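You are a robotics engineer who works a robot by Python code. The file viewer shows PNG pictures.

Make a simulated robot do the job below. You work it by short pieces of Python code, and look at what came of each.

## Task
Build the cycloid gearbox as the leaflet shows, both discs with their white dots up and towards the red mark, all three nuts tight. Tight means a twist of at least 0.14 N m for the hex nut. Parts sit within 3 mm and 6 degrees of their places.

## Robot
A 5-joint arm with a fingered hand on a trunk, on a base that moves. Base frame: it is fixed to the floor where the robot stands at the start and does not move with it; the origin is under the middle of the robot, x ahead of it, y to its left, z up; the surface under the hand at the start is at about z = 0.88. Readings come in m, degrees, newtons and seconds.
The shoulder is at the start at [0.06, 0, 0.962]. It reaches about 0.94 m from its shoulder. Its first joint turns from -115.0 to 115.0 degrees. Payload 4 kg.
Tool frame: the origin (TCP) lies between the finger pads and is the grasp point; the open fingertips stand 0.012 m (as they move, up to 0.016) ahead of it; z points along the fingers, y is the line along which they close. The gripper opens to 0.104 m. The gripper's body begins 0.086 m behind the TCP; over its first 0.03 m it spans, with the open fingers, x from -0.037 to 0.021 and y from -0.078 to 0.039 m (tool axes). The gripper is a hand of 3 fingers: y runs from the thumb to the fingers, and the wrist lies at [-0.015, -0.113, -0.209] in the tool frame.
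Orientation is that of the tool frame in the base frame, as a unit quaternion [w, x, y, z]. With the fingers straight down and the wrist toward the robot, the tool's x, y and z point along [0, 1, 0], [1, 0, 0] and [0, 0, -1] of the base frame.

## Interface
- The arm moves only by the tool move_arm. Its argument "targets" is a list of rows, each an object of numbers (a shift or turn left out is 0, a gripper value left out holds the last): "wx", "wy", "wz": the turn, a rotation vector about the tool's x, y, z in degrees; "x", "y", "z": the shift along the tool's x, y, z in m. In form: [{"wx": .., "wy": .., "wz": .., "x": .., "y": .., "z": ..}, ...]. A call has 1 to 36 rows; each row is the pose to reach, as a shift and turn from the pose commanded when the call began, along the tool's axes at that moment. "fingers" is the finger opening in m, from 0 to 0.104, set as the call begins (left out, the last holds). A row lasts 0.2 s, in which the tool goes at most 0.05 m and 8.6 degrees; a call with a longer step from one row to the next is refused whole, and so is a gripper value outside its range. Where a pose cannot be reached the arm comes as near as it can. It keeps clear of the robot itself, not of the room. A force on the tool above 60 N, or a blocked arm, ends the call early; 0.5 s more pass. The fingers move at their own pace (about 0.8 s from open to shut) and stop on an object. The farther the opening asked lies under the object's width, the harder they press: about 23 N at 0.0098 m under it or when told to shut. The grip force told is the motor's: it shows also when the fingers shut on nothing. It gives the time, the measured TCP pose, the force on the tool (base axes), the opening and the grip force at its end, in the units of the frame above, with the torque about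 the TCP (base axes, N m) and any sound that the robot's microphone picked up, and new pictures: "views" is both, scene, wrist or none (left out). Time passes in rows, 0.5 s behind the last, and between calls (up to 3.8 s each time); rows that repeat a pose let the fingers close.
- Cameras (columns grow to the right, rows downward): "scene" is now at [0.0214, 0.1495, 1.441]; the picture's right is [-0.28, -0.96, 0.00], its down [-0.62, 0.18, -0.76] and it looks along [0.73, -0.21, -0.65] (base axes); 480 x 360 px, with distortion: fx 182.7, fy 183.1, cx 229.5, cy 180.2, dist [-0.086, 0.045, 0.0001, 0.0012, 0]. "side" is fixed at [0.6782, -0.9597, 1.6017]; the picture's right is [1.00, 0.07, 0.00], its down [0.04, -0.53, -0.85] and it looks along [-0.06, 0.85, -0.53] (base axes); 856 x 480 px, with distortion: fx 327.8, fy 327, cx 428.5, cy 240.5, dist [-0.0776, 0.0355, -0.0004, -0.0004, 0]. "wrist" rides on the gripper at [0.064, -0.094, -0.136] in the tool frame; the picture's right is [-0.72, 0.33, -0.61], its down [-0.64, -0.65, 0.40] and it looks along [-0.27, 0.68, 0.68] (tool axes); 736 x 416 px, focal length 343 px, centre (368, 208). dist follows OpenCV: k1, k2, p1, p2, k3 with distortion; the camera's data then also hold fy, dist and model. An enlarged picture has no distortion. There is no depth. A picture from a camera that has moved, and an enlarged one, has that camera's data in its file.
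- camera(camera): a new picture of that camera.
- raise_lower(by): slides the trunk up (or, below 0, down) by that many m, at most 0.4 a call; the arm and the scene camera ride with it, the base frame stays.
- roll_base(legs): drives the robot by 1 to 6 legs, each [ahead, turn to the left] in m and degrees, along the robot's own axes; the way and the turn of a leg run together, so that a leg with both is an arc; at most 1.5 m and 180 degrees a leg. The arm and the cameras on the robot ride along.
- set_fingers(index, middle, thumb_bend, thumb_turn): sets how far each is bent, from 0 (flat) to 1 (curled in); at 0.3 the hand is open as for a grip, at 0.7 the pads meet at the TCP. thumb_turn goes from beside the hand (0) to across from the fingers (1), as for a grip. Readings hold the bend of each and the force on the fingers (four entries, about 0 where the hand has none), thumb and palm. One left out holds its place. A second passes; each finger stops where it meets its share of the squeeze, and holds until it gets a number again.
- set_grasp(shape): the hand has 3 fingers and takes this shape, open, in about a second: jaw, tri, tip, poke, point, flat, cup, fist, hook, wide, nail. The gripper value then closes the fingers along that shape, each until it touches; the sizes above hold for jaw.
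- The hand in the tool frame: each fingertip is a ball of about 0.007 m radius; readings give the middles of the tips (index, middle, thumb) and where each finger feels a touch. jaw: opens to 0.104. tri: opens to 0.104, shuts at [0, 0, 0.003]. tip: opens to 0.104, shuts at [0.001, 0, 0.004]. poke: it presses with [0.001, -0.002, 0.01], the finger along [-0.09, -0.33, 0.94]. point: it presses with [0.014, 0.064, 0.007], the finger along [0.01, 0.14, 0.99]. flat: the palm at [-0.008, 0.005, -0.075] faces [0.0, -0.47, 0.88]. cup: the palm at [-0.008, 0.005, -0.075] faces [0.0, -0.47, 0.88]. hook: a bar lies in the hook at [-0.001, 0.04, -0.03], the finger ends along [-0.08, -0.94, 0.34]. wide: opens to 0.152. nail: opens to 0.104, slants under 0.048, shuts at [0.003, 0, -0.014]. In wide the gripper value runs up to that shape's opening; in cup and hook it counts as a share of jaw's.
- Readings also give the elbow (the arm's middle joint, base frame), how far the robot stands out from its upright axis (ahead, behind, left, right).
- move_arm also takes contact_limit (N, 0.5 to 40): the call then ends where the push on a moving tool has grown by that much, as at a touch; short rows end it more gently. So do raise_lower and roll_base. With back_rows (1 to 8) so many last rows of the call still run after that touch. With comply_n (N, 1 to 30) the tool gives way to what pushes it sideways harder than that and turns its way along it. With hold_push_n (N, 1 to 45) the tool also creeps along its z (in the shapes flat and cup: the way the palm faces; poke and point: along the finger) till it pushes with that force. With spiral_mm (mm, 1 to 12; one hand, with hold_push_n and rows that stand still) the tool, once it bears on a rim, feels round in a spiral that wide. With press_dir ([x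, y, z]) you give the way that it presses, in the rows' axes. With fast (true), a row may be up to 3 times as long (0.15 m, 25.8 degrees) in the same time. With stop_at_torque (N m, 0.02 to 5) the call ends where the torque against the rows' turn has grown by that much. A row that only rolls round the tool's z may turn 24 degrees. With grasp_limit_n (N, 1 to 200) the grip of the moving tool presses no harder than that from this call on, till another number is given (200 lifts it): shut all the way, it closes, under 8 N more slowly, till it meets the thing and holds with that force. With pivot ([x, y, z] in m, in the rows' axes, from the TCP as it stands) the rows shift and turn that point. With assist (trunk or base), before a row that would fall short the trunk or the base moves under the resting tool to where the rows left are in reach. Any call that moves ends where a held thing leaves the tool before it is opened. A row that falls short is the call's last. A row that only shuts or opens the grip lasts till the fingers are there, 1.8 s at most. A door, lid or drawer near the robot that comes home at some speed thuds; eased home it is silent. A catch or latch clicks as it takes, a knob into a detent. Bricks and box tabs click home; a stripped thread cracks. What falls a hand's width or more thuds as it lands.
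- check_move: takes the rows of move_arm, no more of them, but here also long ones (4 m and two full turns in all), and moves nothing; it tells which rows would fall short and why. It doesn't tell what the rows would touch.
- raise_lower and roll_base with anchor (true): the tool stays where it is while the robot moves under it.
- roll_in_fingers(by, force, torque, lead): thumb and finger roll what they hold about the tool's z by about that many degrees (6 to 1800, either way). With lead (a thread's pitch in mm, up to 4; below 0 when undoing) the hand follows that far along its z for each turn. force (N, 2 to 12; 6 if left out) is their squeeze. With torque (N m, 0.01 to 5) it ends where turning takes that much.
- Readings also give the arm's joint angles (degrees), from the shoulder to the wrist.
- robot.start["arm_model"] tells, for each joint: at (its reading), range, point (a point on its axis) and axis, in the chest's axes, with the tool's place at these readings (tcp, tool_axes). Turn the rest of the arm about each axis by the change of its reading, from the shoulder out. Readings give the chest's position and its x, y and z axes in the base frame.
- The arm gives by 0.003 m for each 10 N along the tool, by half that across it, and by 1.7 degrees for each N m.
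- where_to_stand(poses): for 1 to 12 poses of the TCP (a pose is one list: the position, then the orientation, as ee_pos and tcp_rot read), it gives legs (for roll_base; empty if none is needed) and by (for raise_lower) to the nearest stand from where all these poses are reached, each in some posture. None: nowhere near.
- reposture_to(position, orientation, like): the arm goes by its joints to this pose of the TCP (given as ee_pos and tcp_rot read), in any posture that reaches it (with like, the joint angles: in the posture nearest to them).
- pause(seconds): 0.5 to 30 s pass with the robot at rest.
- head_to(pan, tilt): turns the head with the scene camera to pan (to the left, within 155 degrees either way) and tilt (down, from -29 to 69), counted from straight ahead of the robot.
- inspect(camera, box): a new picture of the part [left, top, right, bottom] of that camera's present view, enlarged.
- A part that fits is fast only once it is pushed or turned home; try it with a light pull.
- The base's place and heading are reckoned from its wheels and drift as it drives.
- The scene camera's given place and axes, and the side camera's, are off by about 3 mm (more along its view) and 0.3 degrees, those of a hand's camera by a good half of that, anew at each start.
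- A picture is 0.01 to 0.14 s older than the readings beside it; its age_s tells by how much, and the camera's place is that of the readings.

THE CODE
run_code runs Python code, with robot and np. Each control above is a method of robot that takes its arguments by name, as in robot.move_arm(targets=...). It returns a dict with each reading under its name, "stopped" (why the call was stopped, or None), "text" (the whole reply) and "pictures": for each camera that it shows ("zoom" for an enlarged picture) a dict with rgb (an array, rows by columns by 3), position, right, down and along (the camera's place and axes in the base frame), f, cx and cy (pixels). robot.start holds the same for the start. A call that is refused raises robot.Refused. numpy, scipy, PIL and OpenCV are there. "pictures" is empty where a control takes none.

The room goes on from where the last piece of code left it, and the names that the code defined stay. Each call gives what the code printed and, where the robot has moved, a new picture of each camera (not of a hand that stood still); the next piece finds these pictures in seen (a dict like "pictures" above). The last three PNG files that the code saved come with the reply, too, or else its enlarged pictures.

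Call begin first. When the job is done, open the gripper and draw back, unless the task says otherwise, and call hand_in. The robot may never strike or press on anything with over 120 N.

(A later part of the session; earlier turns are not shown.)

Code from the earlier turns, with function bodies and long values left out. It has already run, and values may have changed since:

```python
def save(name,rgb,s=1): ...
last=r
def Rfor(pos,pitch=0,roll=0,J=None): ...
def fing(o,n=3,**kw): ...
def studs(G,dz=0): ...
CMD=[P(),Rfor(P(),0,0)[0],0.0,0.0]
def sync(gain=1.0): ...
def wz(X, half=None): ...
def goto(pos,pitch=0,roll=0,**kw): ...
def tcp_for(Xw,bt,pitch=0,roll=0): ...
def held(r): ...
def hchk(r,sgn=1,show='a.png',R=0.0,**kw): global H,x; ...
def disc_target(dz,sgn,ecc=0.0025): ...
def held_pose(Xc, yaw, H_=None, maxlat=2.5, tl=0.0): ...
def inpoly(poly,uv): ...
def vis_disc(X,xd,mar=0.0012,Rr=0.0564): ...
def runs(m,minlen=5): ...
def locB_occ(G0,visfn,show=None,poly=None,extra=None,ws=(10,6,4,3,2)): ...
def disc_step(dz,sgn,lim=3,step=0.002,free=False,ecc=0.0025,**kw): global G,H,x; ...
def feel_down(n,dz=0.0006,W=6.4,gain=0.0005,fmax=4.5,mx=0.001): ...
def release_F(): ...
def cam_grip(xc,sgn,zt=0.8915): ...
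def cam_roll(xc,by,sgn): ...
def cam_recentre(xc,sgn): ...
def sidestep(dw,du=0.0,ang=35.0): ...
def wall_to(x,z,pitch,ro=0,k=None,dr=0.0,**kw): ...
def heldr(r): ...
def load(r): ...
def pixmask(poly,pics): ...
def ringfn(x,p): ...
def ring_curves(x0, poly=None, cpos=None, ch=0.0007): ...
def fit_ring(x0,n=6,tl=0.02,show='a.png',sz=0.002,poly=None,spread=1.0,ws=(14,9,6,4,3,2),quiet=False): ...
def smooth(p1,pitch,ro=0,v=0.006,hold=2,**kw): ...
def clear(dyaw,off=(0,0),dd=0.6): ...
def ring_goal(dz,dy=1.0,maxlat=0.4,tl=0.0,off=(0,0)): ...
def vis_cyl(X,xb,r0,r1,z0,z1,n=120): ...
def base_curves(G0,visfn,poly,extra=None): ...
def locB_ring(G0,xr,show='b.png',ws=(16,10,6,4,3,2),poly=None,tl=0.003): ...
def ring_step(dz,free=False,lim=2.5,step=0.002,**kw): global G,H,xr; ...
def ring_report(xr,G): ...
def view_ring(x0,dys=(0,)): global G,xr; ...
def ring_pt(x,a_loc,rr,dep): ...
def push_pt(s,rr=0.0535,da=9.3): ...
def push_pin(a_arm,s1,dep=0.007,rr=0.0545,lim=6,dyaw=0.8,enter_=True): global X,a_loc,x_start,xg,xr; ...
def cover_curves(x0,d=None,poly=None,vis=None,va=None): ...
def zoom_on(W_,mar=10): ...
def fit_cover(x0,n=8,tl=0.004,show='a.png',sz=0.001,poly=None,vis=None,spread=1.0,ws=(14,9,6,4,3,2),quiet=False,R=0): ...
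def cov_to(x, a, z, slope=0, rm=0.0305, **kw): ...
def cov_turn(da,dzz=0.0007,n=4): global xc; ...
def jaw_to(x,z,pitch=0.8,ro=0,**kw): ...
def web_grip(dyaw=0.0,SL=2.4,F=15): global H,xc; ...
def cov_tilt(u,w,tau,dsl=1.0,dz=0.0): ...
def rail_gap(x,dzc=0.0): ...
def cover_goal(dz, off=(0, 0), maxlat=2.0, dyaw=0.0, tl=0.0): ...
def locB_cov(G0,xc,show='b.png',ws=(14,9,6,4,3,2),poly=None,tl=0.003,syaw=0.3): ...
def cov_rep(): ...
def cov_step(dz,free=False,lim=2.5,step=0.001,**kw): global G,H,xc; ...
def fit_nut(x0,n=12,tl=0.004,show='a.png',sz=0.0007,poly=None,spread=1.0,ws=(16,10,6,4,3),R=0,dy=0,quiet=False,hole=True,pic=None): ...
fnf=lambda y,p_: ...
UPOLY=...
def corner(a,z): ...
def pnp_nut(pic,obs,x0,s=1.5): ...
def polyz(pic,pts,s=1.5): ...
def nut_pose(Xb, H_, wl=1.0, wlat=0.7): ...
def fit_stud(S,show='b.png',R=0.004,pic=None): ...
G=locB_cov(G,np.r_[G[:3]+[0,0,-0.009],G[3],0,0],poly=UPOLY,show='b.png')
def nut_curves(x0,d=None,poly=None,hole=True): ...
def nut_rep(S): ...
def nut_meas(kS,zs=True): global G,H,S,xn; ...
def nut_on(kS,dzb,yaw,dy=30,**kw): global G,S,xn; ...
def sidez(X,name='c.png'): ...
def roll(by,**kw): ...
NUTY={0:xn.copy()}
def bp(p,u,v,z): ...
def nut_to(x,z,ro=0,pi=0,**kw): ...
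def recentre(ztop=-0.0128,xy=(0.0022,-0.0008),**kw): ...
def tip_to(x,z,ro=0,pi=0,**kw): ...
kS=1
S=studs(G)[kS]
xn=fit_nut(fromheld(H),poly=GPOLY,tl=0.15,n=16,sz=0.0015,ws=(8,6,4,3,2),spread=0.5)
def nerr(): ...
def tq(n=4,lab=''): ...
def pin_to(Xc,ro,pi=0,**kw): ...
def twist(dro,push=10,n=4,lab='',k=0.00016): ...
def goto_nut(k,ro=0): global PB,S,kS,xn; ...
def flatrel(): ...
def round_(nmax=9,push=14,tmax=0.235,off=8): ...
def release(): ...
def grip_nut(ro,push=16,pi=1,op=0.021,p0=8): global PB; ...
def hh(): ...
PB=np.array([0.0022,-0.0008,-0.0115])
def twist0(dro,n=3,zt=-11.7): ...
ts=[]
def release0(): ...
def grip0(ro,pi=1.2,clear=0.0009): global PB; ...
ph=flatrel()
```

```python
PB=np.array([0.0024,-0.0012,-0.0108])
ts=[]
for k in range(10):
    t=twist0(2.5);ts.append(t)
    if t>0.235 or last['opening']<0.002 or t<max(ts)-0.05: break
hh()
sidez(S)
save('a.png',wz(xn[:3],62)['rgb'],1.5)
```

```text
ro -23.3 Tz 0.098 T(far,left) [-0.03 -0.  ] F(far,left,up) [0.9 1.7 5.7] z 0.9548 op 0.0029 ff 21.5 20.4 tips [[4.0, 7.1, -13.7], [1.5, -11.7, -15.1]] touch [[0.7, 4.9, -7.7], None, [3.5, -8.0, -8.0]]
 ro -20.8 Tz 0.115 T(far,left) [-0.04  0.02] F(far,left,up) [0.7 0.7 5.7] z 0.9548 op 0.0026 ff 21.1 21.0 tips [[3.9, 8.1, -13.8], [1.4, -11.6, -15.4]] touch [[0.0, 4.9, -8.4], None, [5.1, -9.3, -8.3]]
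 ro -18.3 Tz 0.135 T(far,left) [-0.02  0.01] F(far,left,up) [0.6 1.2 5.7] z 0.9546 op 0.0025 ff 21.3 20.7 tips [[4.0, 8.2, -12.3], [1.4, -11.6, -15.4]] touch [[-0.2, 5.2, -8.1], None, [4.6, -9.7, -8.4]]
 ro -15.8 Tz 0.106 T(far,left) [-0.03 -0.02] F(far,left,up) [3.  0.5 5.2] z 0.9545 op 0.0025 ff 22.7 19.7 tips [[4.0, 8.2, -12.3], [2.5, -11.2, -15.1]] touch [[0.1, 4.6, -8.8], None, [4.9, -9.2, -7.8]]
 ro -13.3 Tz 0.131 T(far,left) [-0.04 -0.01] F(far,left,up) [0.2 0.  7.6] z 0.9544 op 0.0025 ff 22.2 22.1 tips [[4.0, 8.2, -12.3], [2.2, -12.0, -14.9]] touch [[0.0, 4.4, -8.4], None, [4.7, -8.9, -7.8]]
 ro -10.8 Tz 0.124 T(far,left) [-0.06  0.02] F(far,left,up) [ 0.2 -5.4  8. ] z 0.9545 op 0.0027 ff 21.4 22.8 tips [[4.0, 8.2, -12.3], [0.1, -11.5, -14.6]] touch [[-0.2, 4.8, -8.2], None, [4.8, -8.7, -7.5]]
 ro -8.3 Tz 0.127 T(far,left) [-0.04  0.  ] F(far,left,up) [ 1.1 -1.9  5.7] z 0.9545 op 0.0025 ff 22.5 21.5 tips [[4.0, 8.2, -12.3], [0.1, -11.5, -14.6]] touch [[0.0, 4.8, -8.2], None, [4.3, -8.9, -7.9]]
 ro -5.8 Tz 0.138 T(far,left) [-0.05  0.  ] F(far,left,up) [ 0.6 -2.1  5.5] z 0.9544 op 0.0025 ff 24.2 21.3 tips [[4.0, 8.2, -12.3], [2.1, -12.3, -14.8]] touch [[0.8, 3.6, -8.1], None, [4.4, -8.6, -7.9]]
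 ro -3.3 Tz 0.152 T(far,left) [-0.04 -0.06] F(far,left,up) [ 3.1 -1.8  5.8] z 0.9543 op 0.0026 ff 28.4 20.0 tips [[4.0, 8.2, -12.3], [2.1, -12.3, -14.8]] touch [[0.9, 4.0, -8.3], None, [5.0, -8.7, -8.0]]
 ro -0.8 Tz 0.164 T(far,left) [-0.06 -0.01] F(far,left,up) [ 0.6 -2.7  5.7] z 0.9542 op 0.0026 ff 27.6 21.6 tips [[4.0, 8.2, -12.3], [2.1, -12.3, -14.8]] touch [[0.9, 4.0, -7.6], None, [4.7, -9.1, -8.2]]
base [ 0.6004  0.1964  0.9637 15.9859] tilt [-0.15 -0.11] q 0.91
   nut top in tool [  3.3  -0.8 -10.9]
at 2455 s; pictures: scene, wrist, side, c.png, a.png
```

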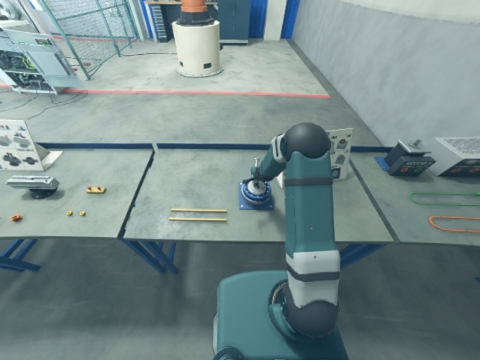

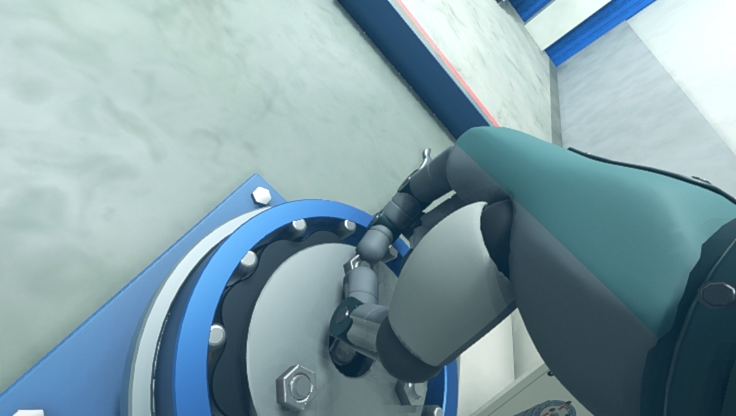

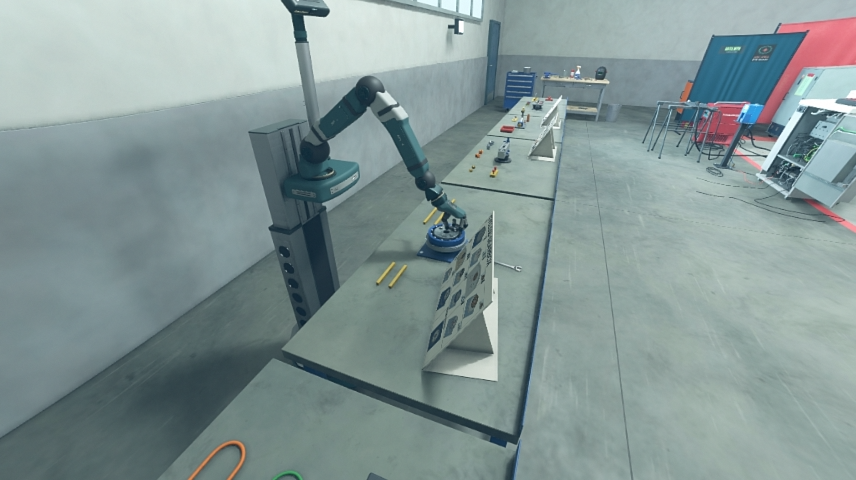

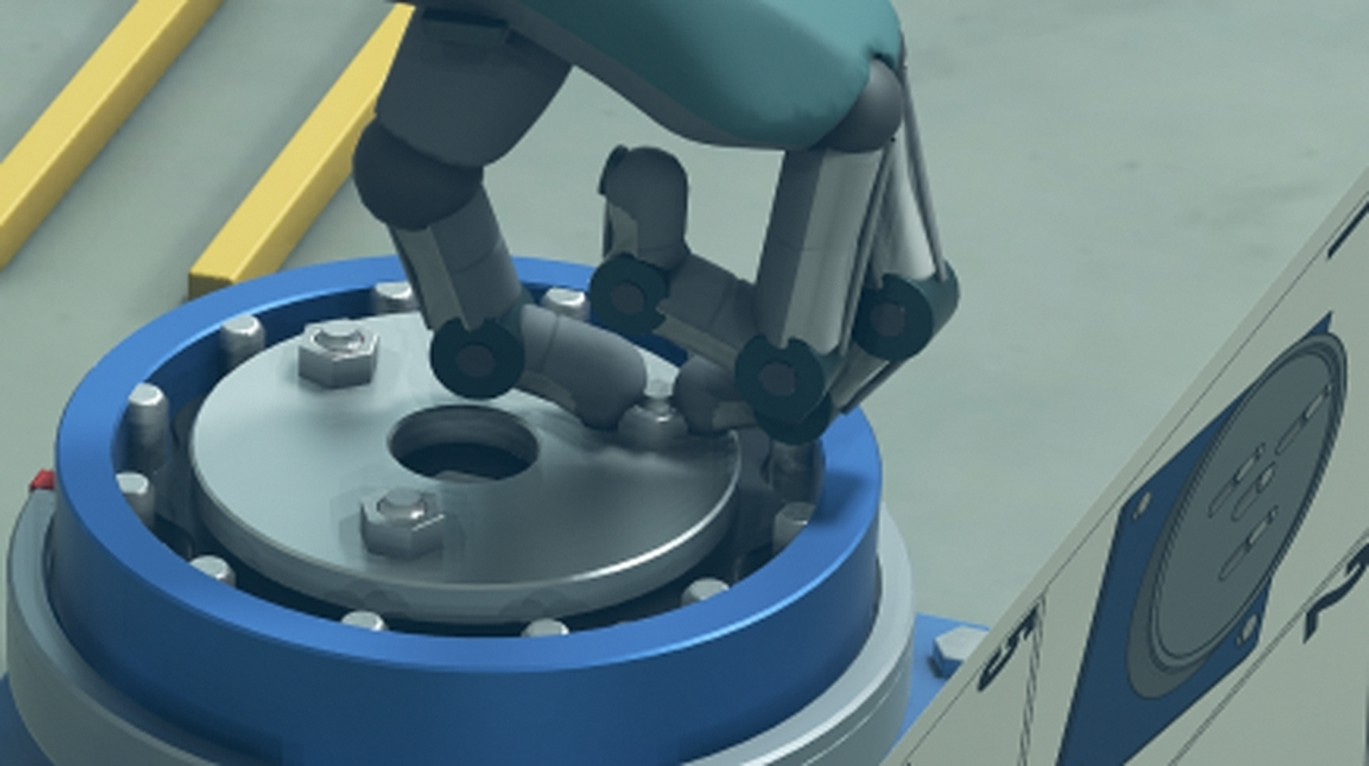

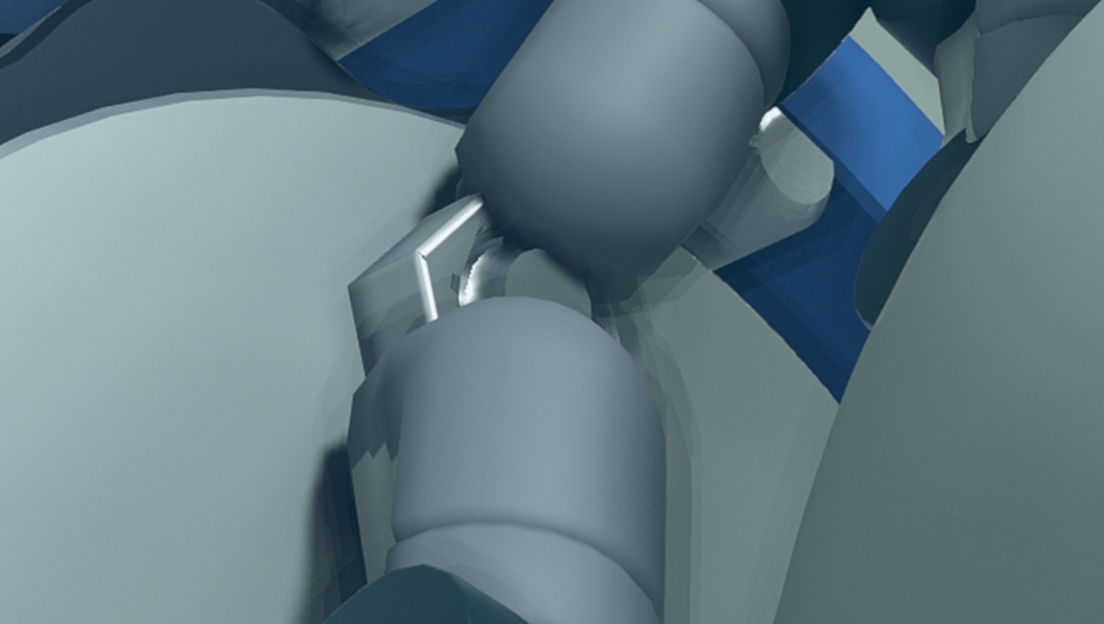

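```python
for k in range(8):
    t=twist0(2.5,n=4);ts.append(t)
    if t>0.22 or last['opening']<0.0015 or t<max(ts)-0.05: break
hh()
sidez(S)
save('a.png',wz(xn[:3],62)['rgb'],1.5)
```

```text
ro 1.7 Tz 0.170 T(far,left) [-0.04 -0.03] F(far,left,up) [ 1.  -3.3  5.9] z 0.9541 op 0.0027 ff 29.3 22.8 tips [[4.3, 8.5, -14.5], [2.1, -12.3, -14.8]] touch [[1.3, 4.4, -8.1], None, [5.1, -8.1, -8.6]]
 ro 4.2 Tz 0.183 T(far,left) [-0.06  0.01] F(far,left,up) [ 0.7 -2.5  5.8] z 0.9535 op 0.003 ff 31.2 23.1 tips [[4.3, 8.5, -14.5], [2.1, -12.3, -14.8]] touch [[1.2, 3.5, -8.2], None, [3.7, -9.0, -6.4]]
 ro 6.7 Tz 0.176 T(far,left) [-0.05 -0.02] F(far,left,up) [ 1.  -1.1  5.6] z 0.9535 op 0.003 ff 33.0 22.7 tips [[4.3, 8.5, -14.5], [3.5, -11.7, -14.0]] touch [[1.5, 4.3, -8.1], None, [2.8, -9.4, -6.4]]
 ro 9.2 Tz 0.194 T(far,left) [-0.06  0.01] F(far,left,up) [-1.6 -1.3  5.8] z 0.9535 op 0.0033 ff 31.4 24.6 tips [[4.3, 8.5, -14.5], [3.5, -11.7, -14.0]] touch [[1.4, 4.0, -8.0], None, [2.9, -9.1, -7.1]]
 ro 11.7 Tz 0.177 T(far,left) [-0.04 -0.04] F(far,left,up) [-2.2 -0.1  7.9] z 0.9535 op 0.0027 ff 30.3 25.1 tips [[4.1, 8.4, -13.3], [2.6, -11.4, -14.1]] touch [[0.4, 4.4, -7.9], None, [4.5, -9.2, -6.5]]
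 ro 14.2 Tz 0.173 T(far,left) [-0.05 -0.07] F(far,left,up) [-0.   0.9  7.6] z 0.9539 op 0.002 ff 32.1 24.2 tips [[4.1, 8.4, -13.3], [2.6, -11.4, -14.1]] touch [[-0.1, 4.3, -8.4], None, [4.0, -9.3, -7.6]]
 ro 16.7 Tz 0.146 T(far,left) [-0.09  0.04] F(far,left,up) [-1.  -0.8  5.1] z 0.9533 op 0.0019 ff 21.9 23.8 tips [[3.8, 7.6, -11.1], [3.6, -8.8, -17.6]] touch [[3.3, 5.0, -6.7], None, [3.4, -3.1, -11.4]]
 ro 19.2 Tz 0.037 T(far,left) [-0.01 -0.03] F(far,left,up) [-0.9 -0.  10.2] z 0.9559 op 0.0023 ff 26.0 28.2 tips [[2.7, 8.0, -12.4], [2.9, -11.6, -16.0]] touch [[1.4, 5.3, -7.8], None, [2.4, -6.0, -9.0]]
base [ 0.6006  0.197   0.9624 16.0927] tilt [-0.06 -0.06] q 0.83
   nut top in tool [ 4.2 -1.2 -9.2]
at 2479 s; pictures: scene, wrist, side, c.png, a.png
```

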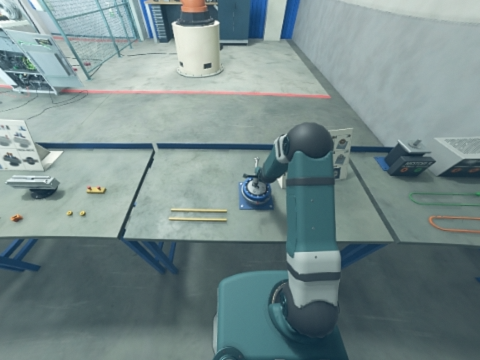

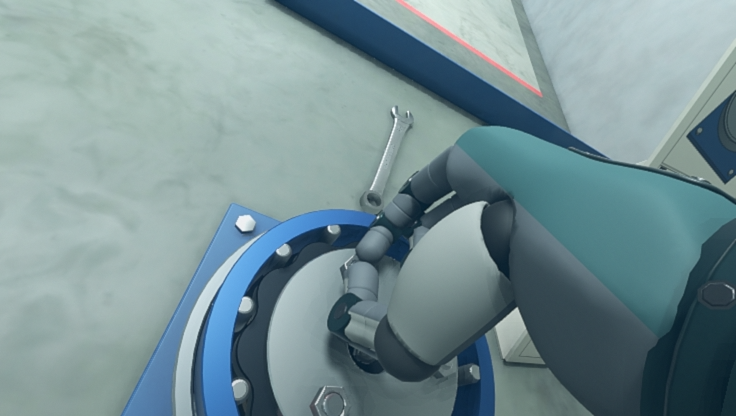

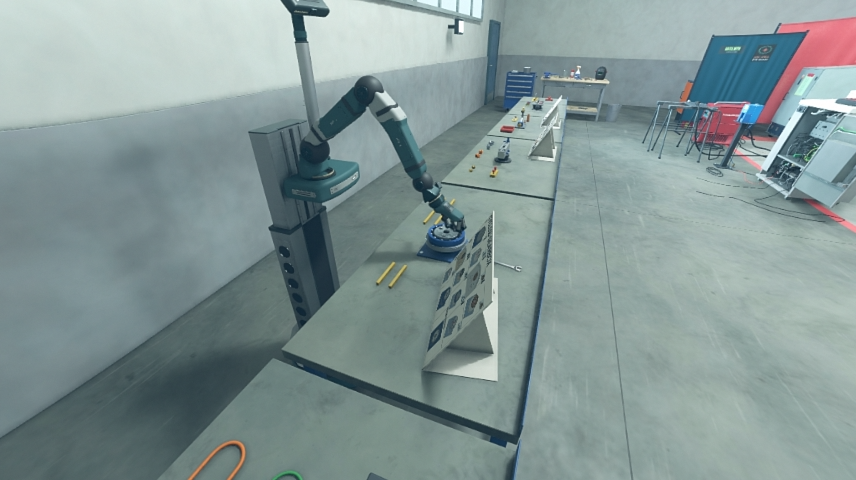

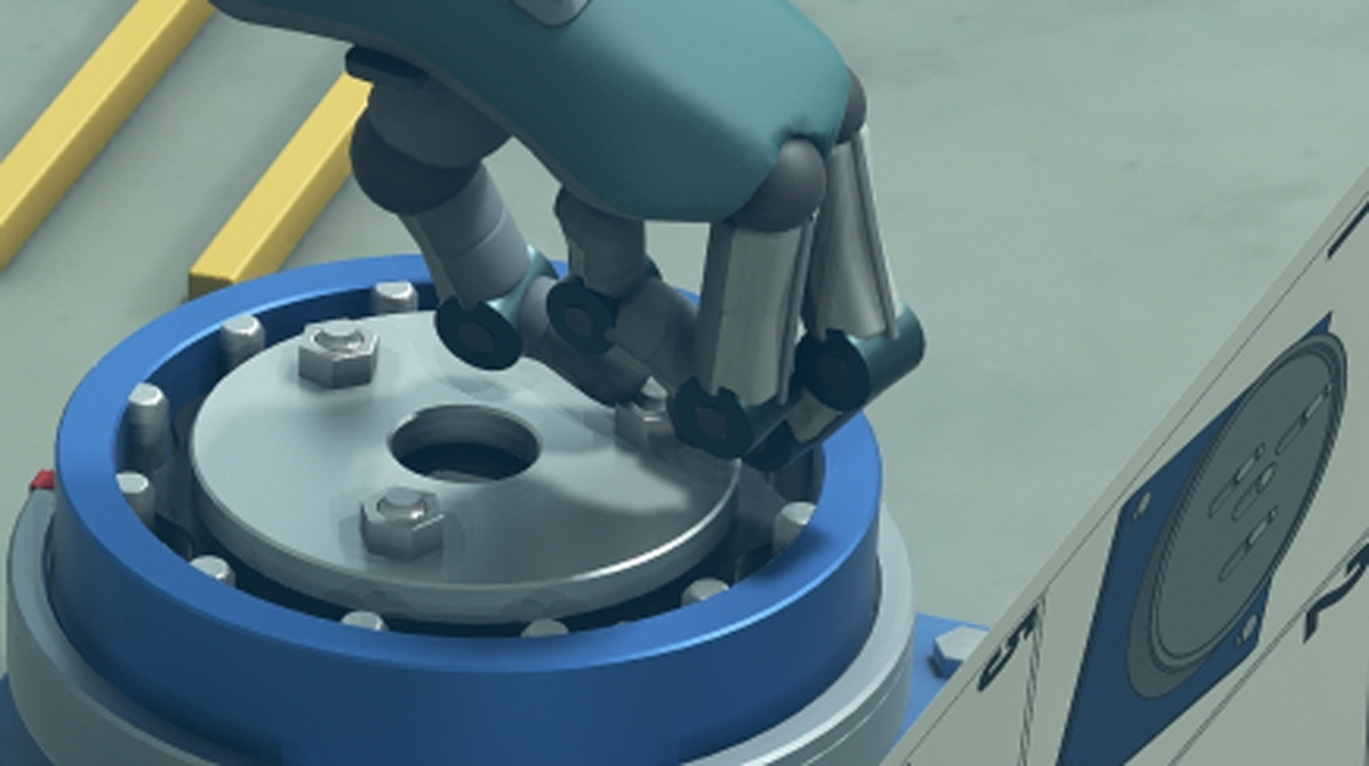

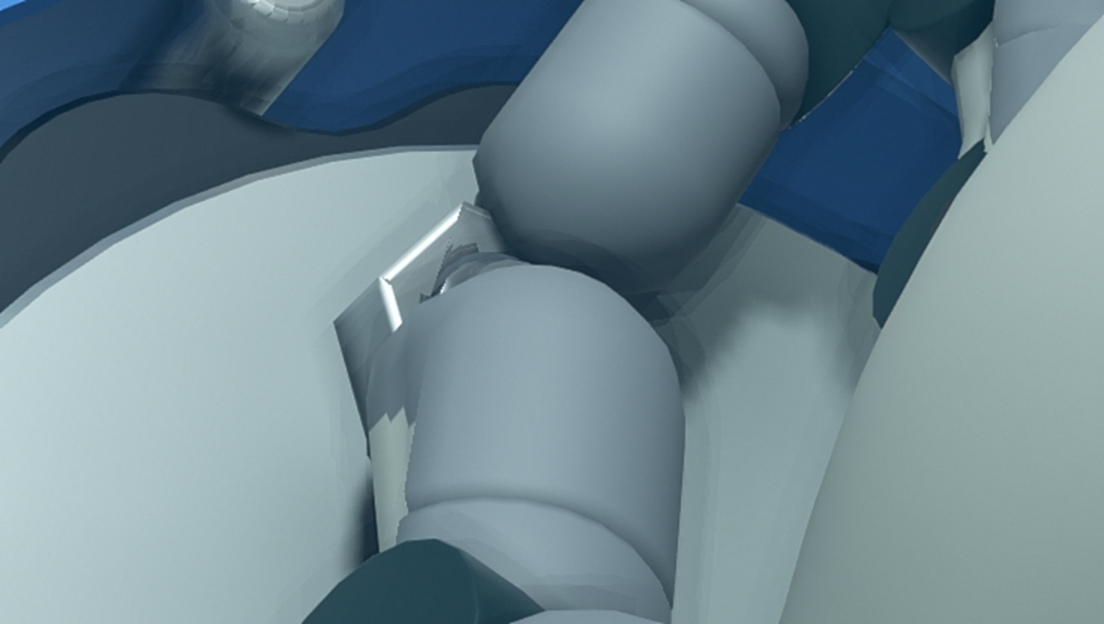

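```python
release0()
r=goto(CMD[0]+[0,0,0.002],CMD[2],CMD[3],gain=0,quiet=True);tq(1)
PB=np.array([0.0024,-0.0012,-0.0115])
r=pin_to(np.r_[xn[:2],xn[2]+0.006],3,1,step=0.002,astep=3,hold=2,contact_limit=3)
nut_on(kS,-0.0080,Rfor(S)[1]-3,dy=20,sz=0.001)
x3=fit_nut(np.r_[studs(G)[1]+[0,0,-0.0012],NUTY[1][3],0,0],poly=UPOLY,hole=False,dy=10,show='c.png')
```

```text
ro 19.3 Tz -0.000 T(far,left) [ 0.03 -0.01] F(far,left,up) [ 0.1 -0.2 -0.1] z 0.9581 op 0.0221 ff 0.0 0.0 tips [[2.9, 19.1, -14.6], [2.1, -17.5, -14.3]] touch []
base [ 0.5997  0.1979  0.9661 16.5058] tilt [-0.27 -0.2 ] q 0.88
nut [0.6319 0.2074 0.9649] flat rel -5.5 tilt(lat,lon) [-0.  -0.1] tool [ 3.83 -1.89 -5.79] q 0.94
   nut bottom - stud top (far,left,up) [-0.53  0.03 -8.  ] hand [1. 3.]
nut [0.5753 0.2215 0.9641] flat rel 5.8 tilt(lat,lon) [-0.1 -0.1] tool [  4.46 -60.23  -5.96] q 0.81
at 2484 s; pictures: scene, wrist, side, b.png, a.png, c.png
```

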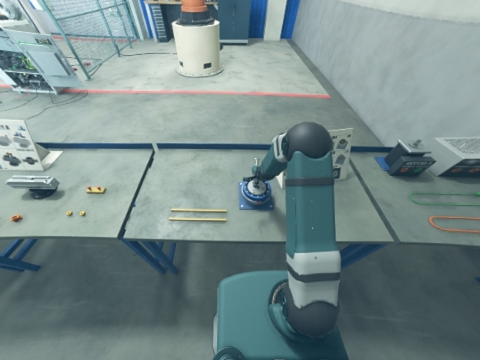

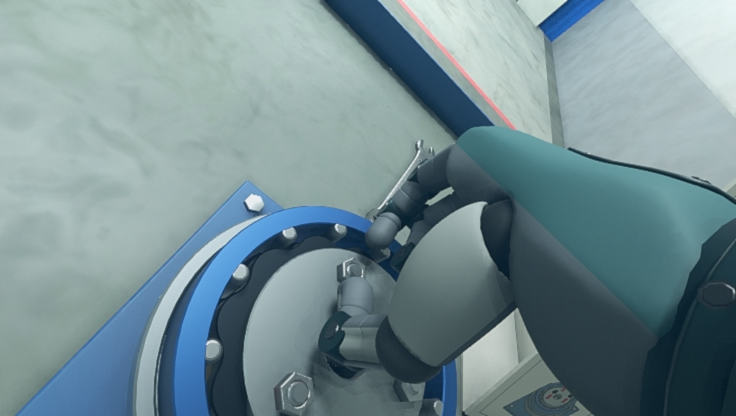

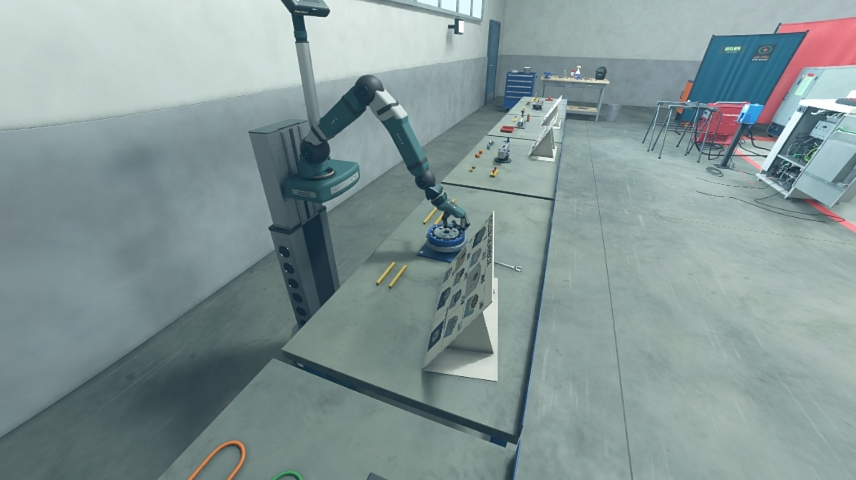

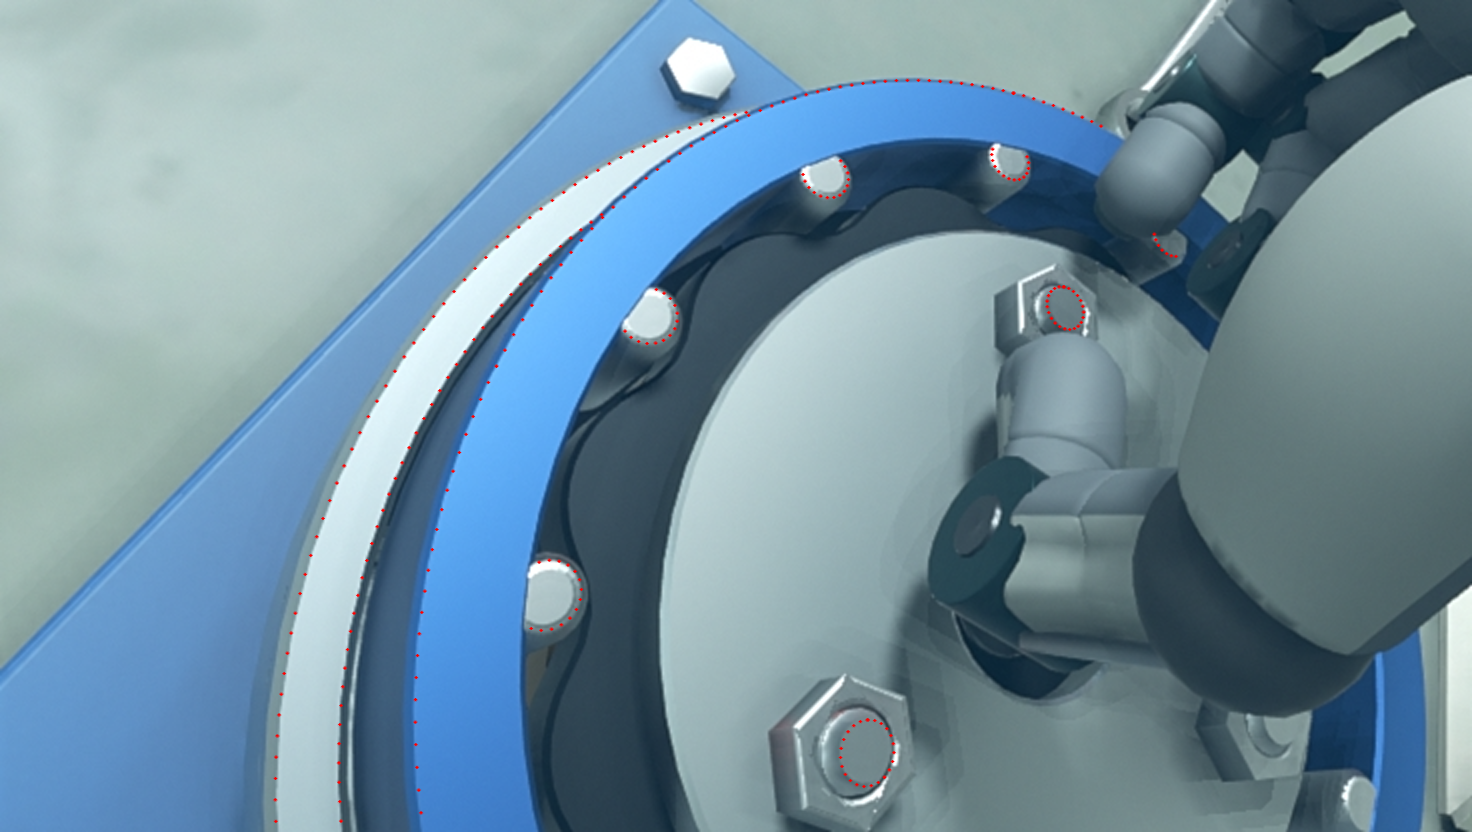

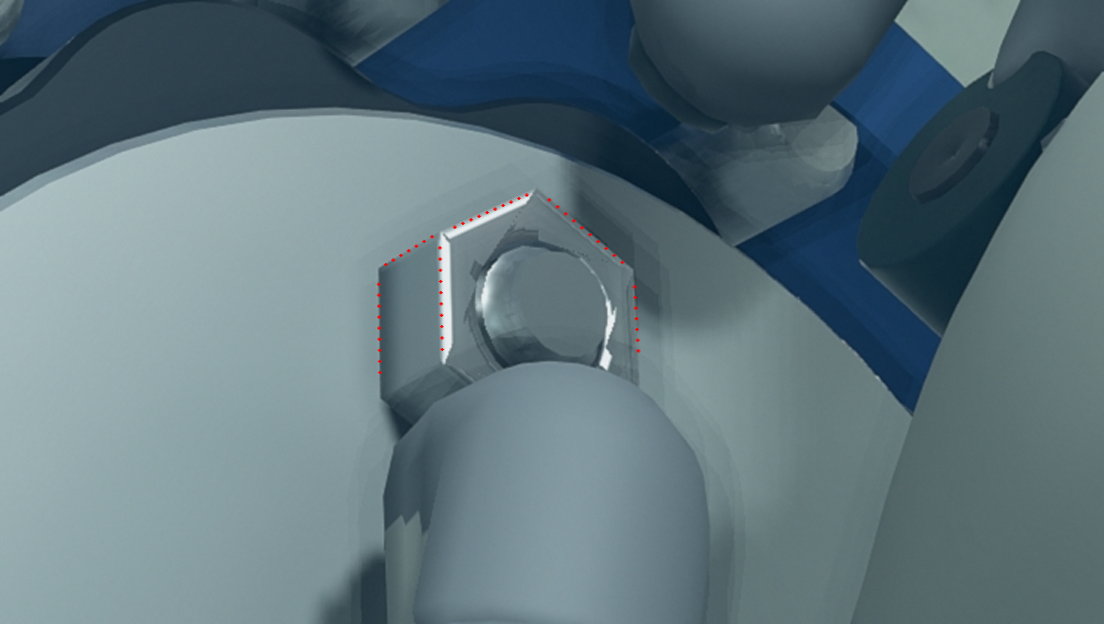

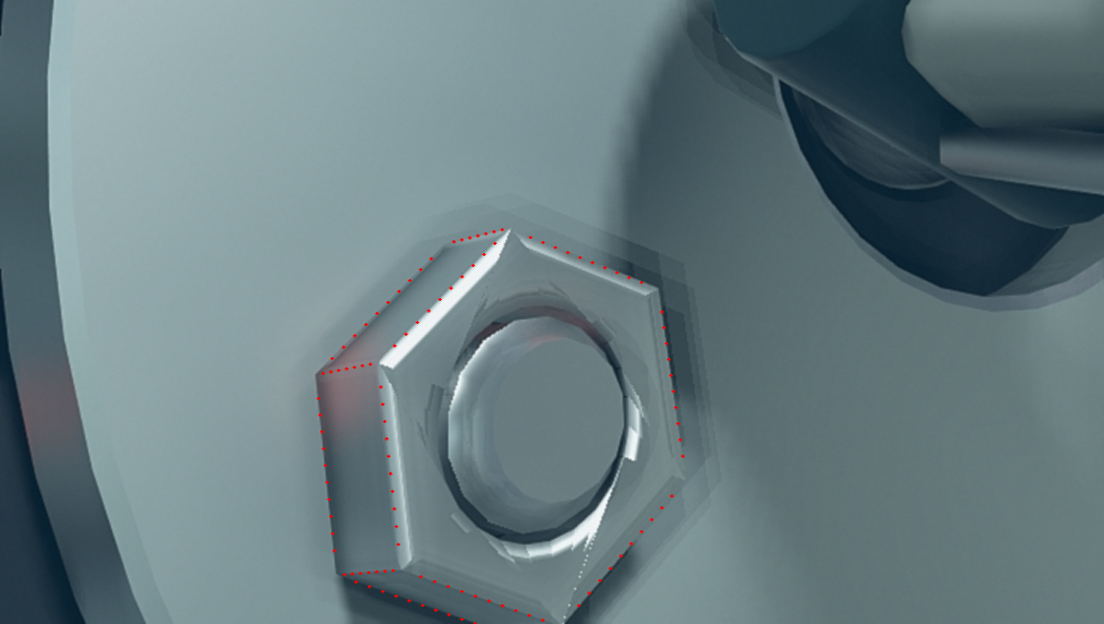

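```python
def grip0(ro,pi=1.2,zt=-12.3):
    global PB
    PB=np.array([0.0024,-0.0010,-0.0115])
    r=pin_to(np.r_[xn[:2],xn[2]+0.004],ro,pi,step=0.002,astep=3,hold=2,contact_limit=3,fingers=0.021)
    nut_on(kS,-0.0080,xn[3],dy=0,sz=0.001)
    r=pin_to(np.r_[xn[:2],xn[2]+0.0015],ro,pi,step=0.002,hold=1,contact_limit=3)
    r=pin_to(np.r_[xn[:2],xn[2]-0.003],ro,pi,step=0.0004,contact_limit=1.2);tq(1,'down');t0=hh()
    F=max(0,last['mean force'][2])
    r=goto(CMD[0]+[0,0,0.0009+0.0003*F],pi,ro,gain=0,quiet=True,hold=2);tq(1,'up');t1=hh()
    for g in (4,10,200):
        r=fing(0.0,8 if g==4 else 4,grasp_limit_n=g);tq(2,'%dN'%g)
    t=hh();PB=np.array([0.0024,-0.0012,t[2]*1e-3])
def turn_on(n=9,tmax=0.215,d=2.5,romax=24):
    ts=[]
    for k in range(n):
        t=twist0(d,n=4);ts.append(t)
        if t>tmax or t<max(ts)-0.035 or CMD[3]>romax: break
    return ts
ph=flatrel();grip0(-(ph+1)/0.84)
ts=turn_on()
sidez(S)
save('a.png',wz(xn[:3],62)['rgb'],1.5)
```

```text
base [ 0.5998  0.1983  0.966  16.6373] tilt [-0.32 -0.26] q 0.89
nut [0.6321 0.2079 0.9645] flat rel -5.4 tilt(lat,lon) [-0.  -0.1] tool [ 2.7  -0.99 -7.07] q 1.00
   nut bottom - stud top (far,left,up) [-0.37  0.13 -8.26] hand [1.2 5.4]
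down ro 5.4 Tz -0.012 T(far,left) [-0.01  0.08] F(far,left,up) [-0.9 -0.2  2.8] z 0.9534 op 0.0222 ff 0.1 0.5 tips [[2.9, 19.1, -14.6], [2.1, -17.5, -14.3]] touch [None, None, [-0.5, -17.6, -7.8]]
base [ 0.5997  0.1979  0.9649 16.6341] tilt [-0.33 -0.22] q 0.90
   nut top in tool [  2.   -0.6 -13.7]
up ro 5.4 Tz -0.000 T(far,left) [-0.02  0.01] F(far,left,up) [-0.1 -0.2  1.4] z 0.9537 op 0.0221 ff 0.0 0.1 tips [[2.9, 19.1, -14.6], [2.1, -17.5, -14.3]] touch []
base [ 0.5998  0.1978  0.9664 16.6242] tilt [-0.34 -0.23] q 0.90
   nut top in tool [  2.   -0.4 -13.5]
4N ro 5.4 Tz -0.107 T(far,left) [0.12 0.12] F(far,left,up) [-2.9 -1.8  2.2] z 0.9520 op 0.0043 ff 1.5 0.1 tips [[3.4, 8.0, -13.4], [1.7, -11.5, -15.7]] touch [[0.9, 3.1, -6.9], None, None]
10N ro 5.4 Tz -0.031 T(far,left) [0.08 0.17] F(far,left,up) [-3.1 -0.5  1.6] z 0.9534 op 0.0034 ff 8.2 4.0 tips [[4.7, 7.3, -13.0], [1.4, -10.9, -16.3]] touch [[1.8, 4.1, -7.8], None, [0.7, -7.3, -8.8]]
200N ro 5.4 Tz 0.005 T(far,left) [0.02 0.11] F(far,left,up) [-3.2  5.7  2.6] z 0.9536 op 0.0022 ff 34.2 24.2 tips [[4.1, 6.6, -13.3], [1.4, -10.9, -16.3]] touch [[1.6, 3.8, -7.8], None, [1.5, -8.0, -8.8]]
base [ 0.5998  0.1969  0.9648 16.4232] tilt [-0.26 -0.22] q 0.82
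   nut top in tool [  0.9  -0.2 -12. ]
 ro 7.9 Tz 0.069 T(far,left) [-0.01  0.1 ] F(far,left,up) [-4.6  4.8  2.3] z 0.9537 op 0.0021 ff 33.6 25.3 tips [[4.1, 7.0, -12.4], [1.4, -10.9, -16.3]] touch [[3.6, 4.2, -7.8], None, [1.5, -8.4, -8.2]]
 ro 10.4 Tz 0.048 T(far,left) [-0.02  0.05] F(far,left,up) [-2.3  5.2  3.7] z 0.9536 op 0.0021 ff 33.0 25.4 tips [[4.1, 7.0, -12.4], [0.3, -10.7, -15.7]] touch [[3.1, 4.6, -8.2], None, [1.5, -7.9, -8.6]]
 ro 12.9 Tz 0.053 T(far,left) [-0.02  0.06] F(far,left,up) [-2.7  4.8  3.9] z 0.9540 op 0.0016 ff 32.9 26.1 tips [[4.1, 7.0, -12.4], [0.3, -10.7, -15.7]] touch [[1.4, 3.7, -8.0], None, [1.9, -7.6, -8.8]]
 ro 15.4 Tz 0.029 T(far,left) [-0.02  0.02] F(far,left,up) [-0.5  5.9  3.7] z 0.9540 op 0.0016 ff 33.4 25.0 tips [[4.1, 7.0, -12.4], [0.3, -10.7, -15.7]] touch [[2.2, 3.9, -6.9], None, [1.6, -7.5, -8.1]]
at 2509 s; pictures: scene, wrist, side, b.png, c.png, a.png
```

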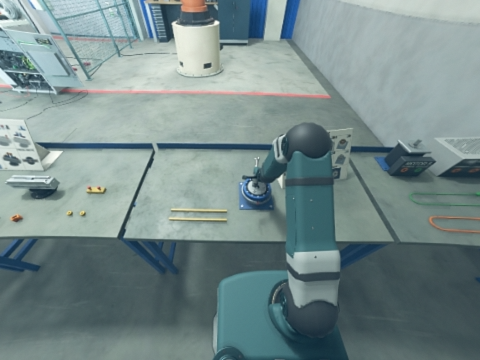

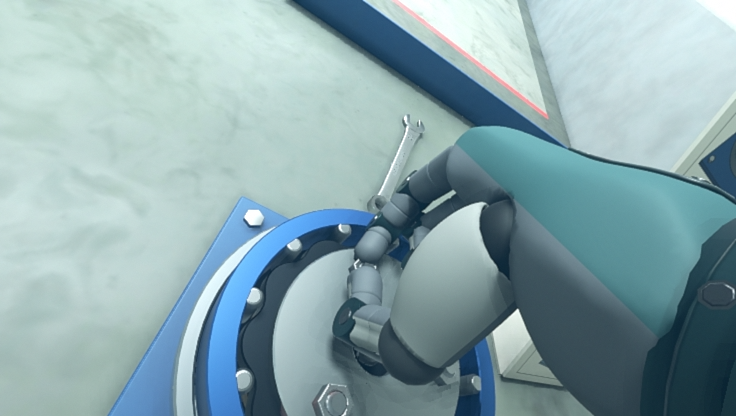

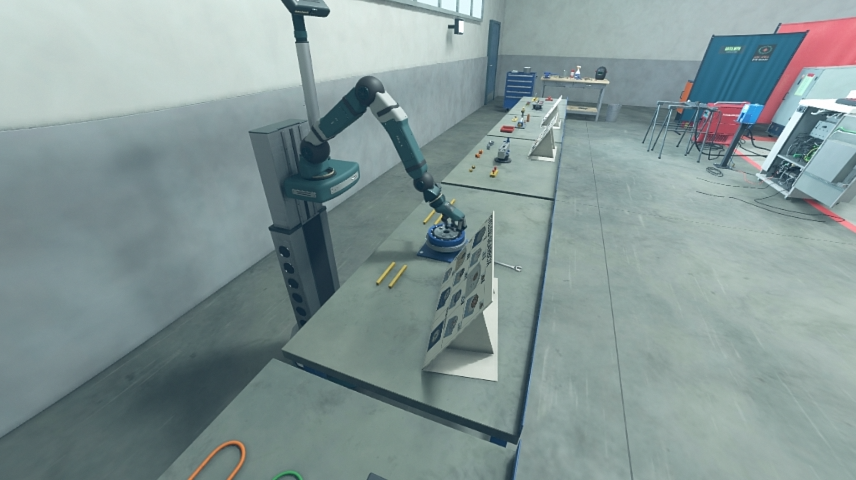

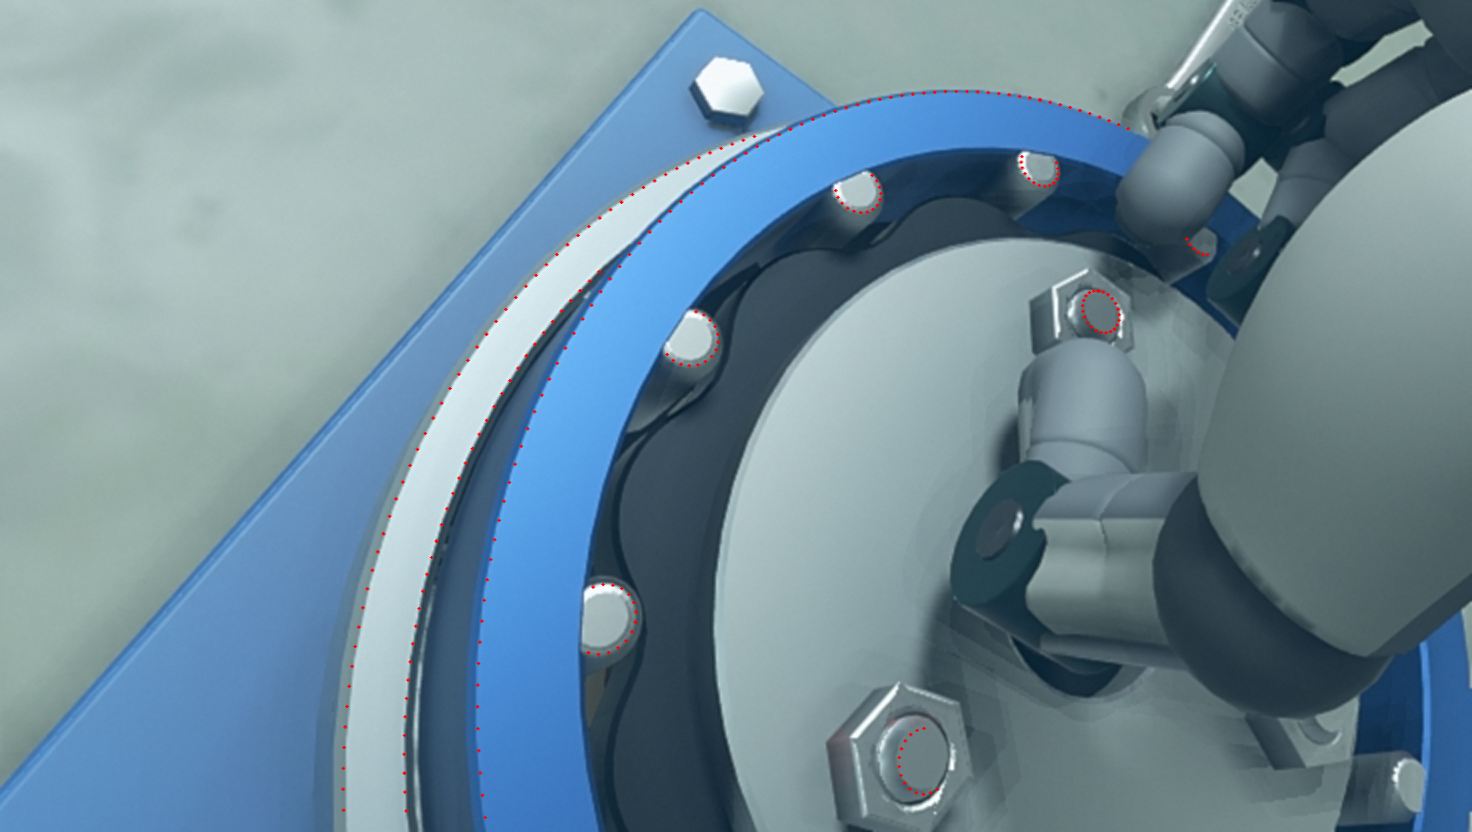

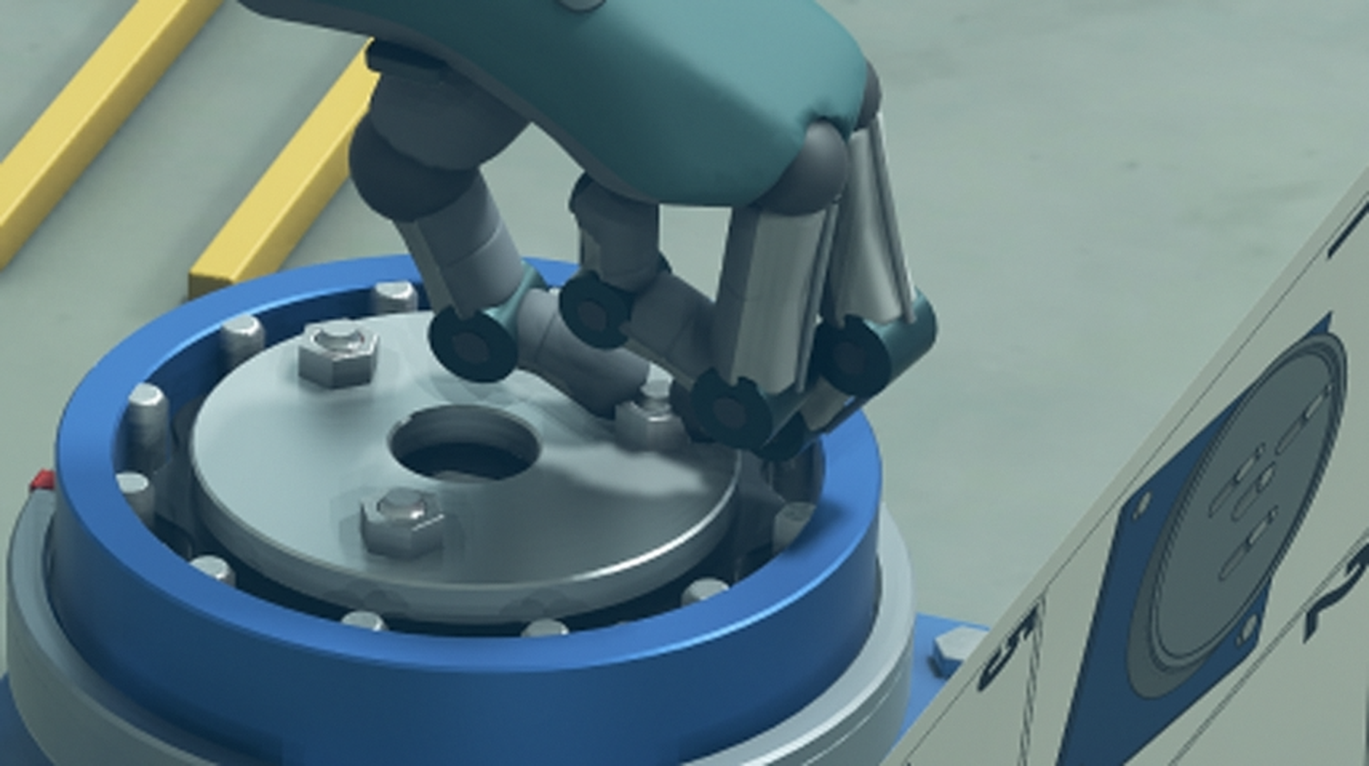

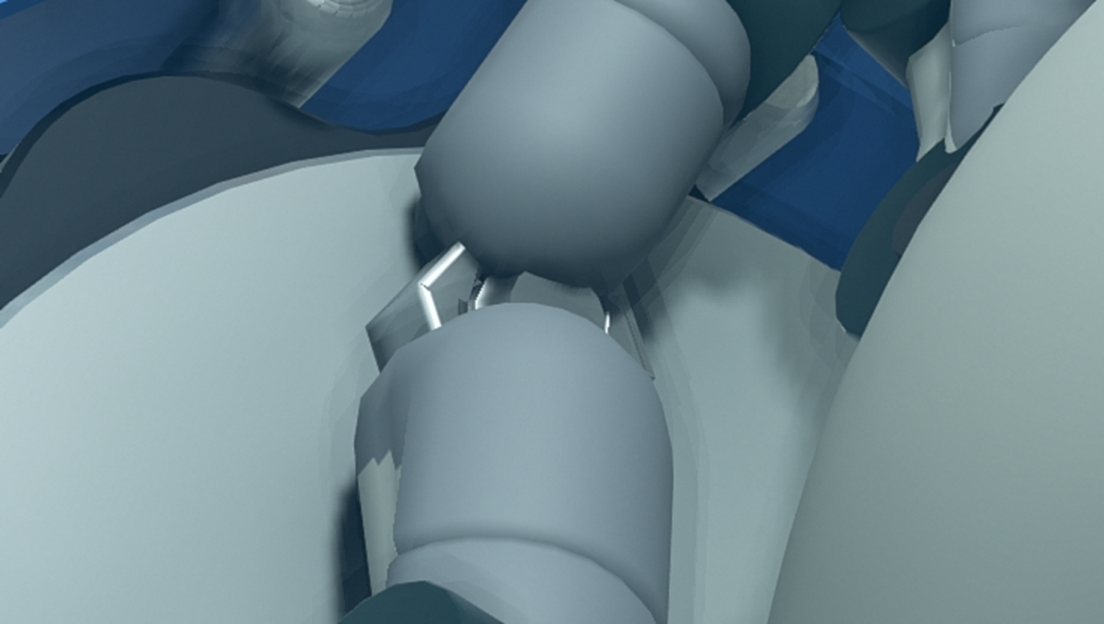

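```python
release0()
PB=np.array([0.0024,-0.0012,-0.0115])
r=pin_to(np.r_[xn[:2],xn[2]+0.006],3,1,step=0.002,astep=3,hold=2,contact_limit=3)
nut_on(kS,-0.0080,Rfor(S)[1]-3,dy=30,sz=0.001)
x3=fit_nut(np.r_[studs(G)[1]+[0,0,-0.0012],NUTY[1][3],0,0],poly=UPOLY,hole=False,dy=10,show='c.png')
```

```text
base [ 0.5982  0.1968  0.9674 16.2189] tilt [-0.23 -0.17] q 0.90
nut [0.6304 0.2063 0.9665] flat rel 0.1 tilt(lat,lon) [-0.  -0.1] tool [ 0.37 -2.61 -7.53] q 0.84
   nut bottom - stud top (far,left,up) [-0.51  0.03 -7.76] hand [1. 3.]
nut [0.5737 0.2211 0.9664] flat rel 5.6 tilt(lat,lon) [-0.1 -0. ] tool [  1.78 -61.13  -8.45] q 0.59
at 2513 s; pictures: scene, wrist, side, b.png, a.png, c.png
```

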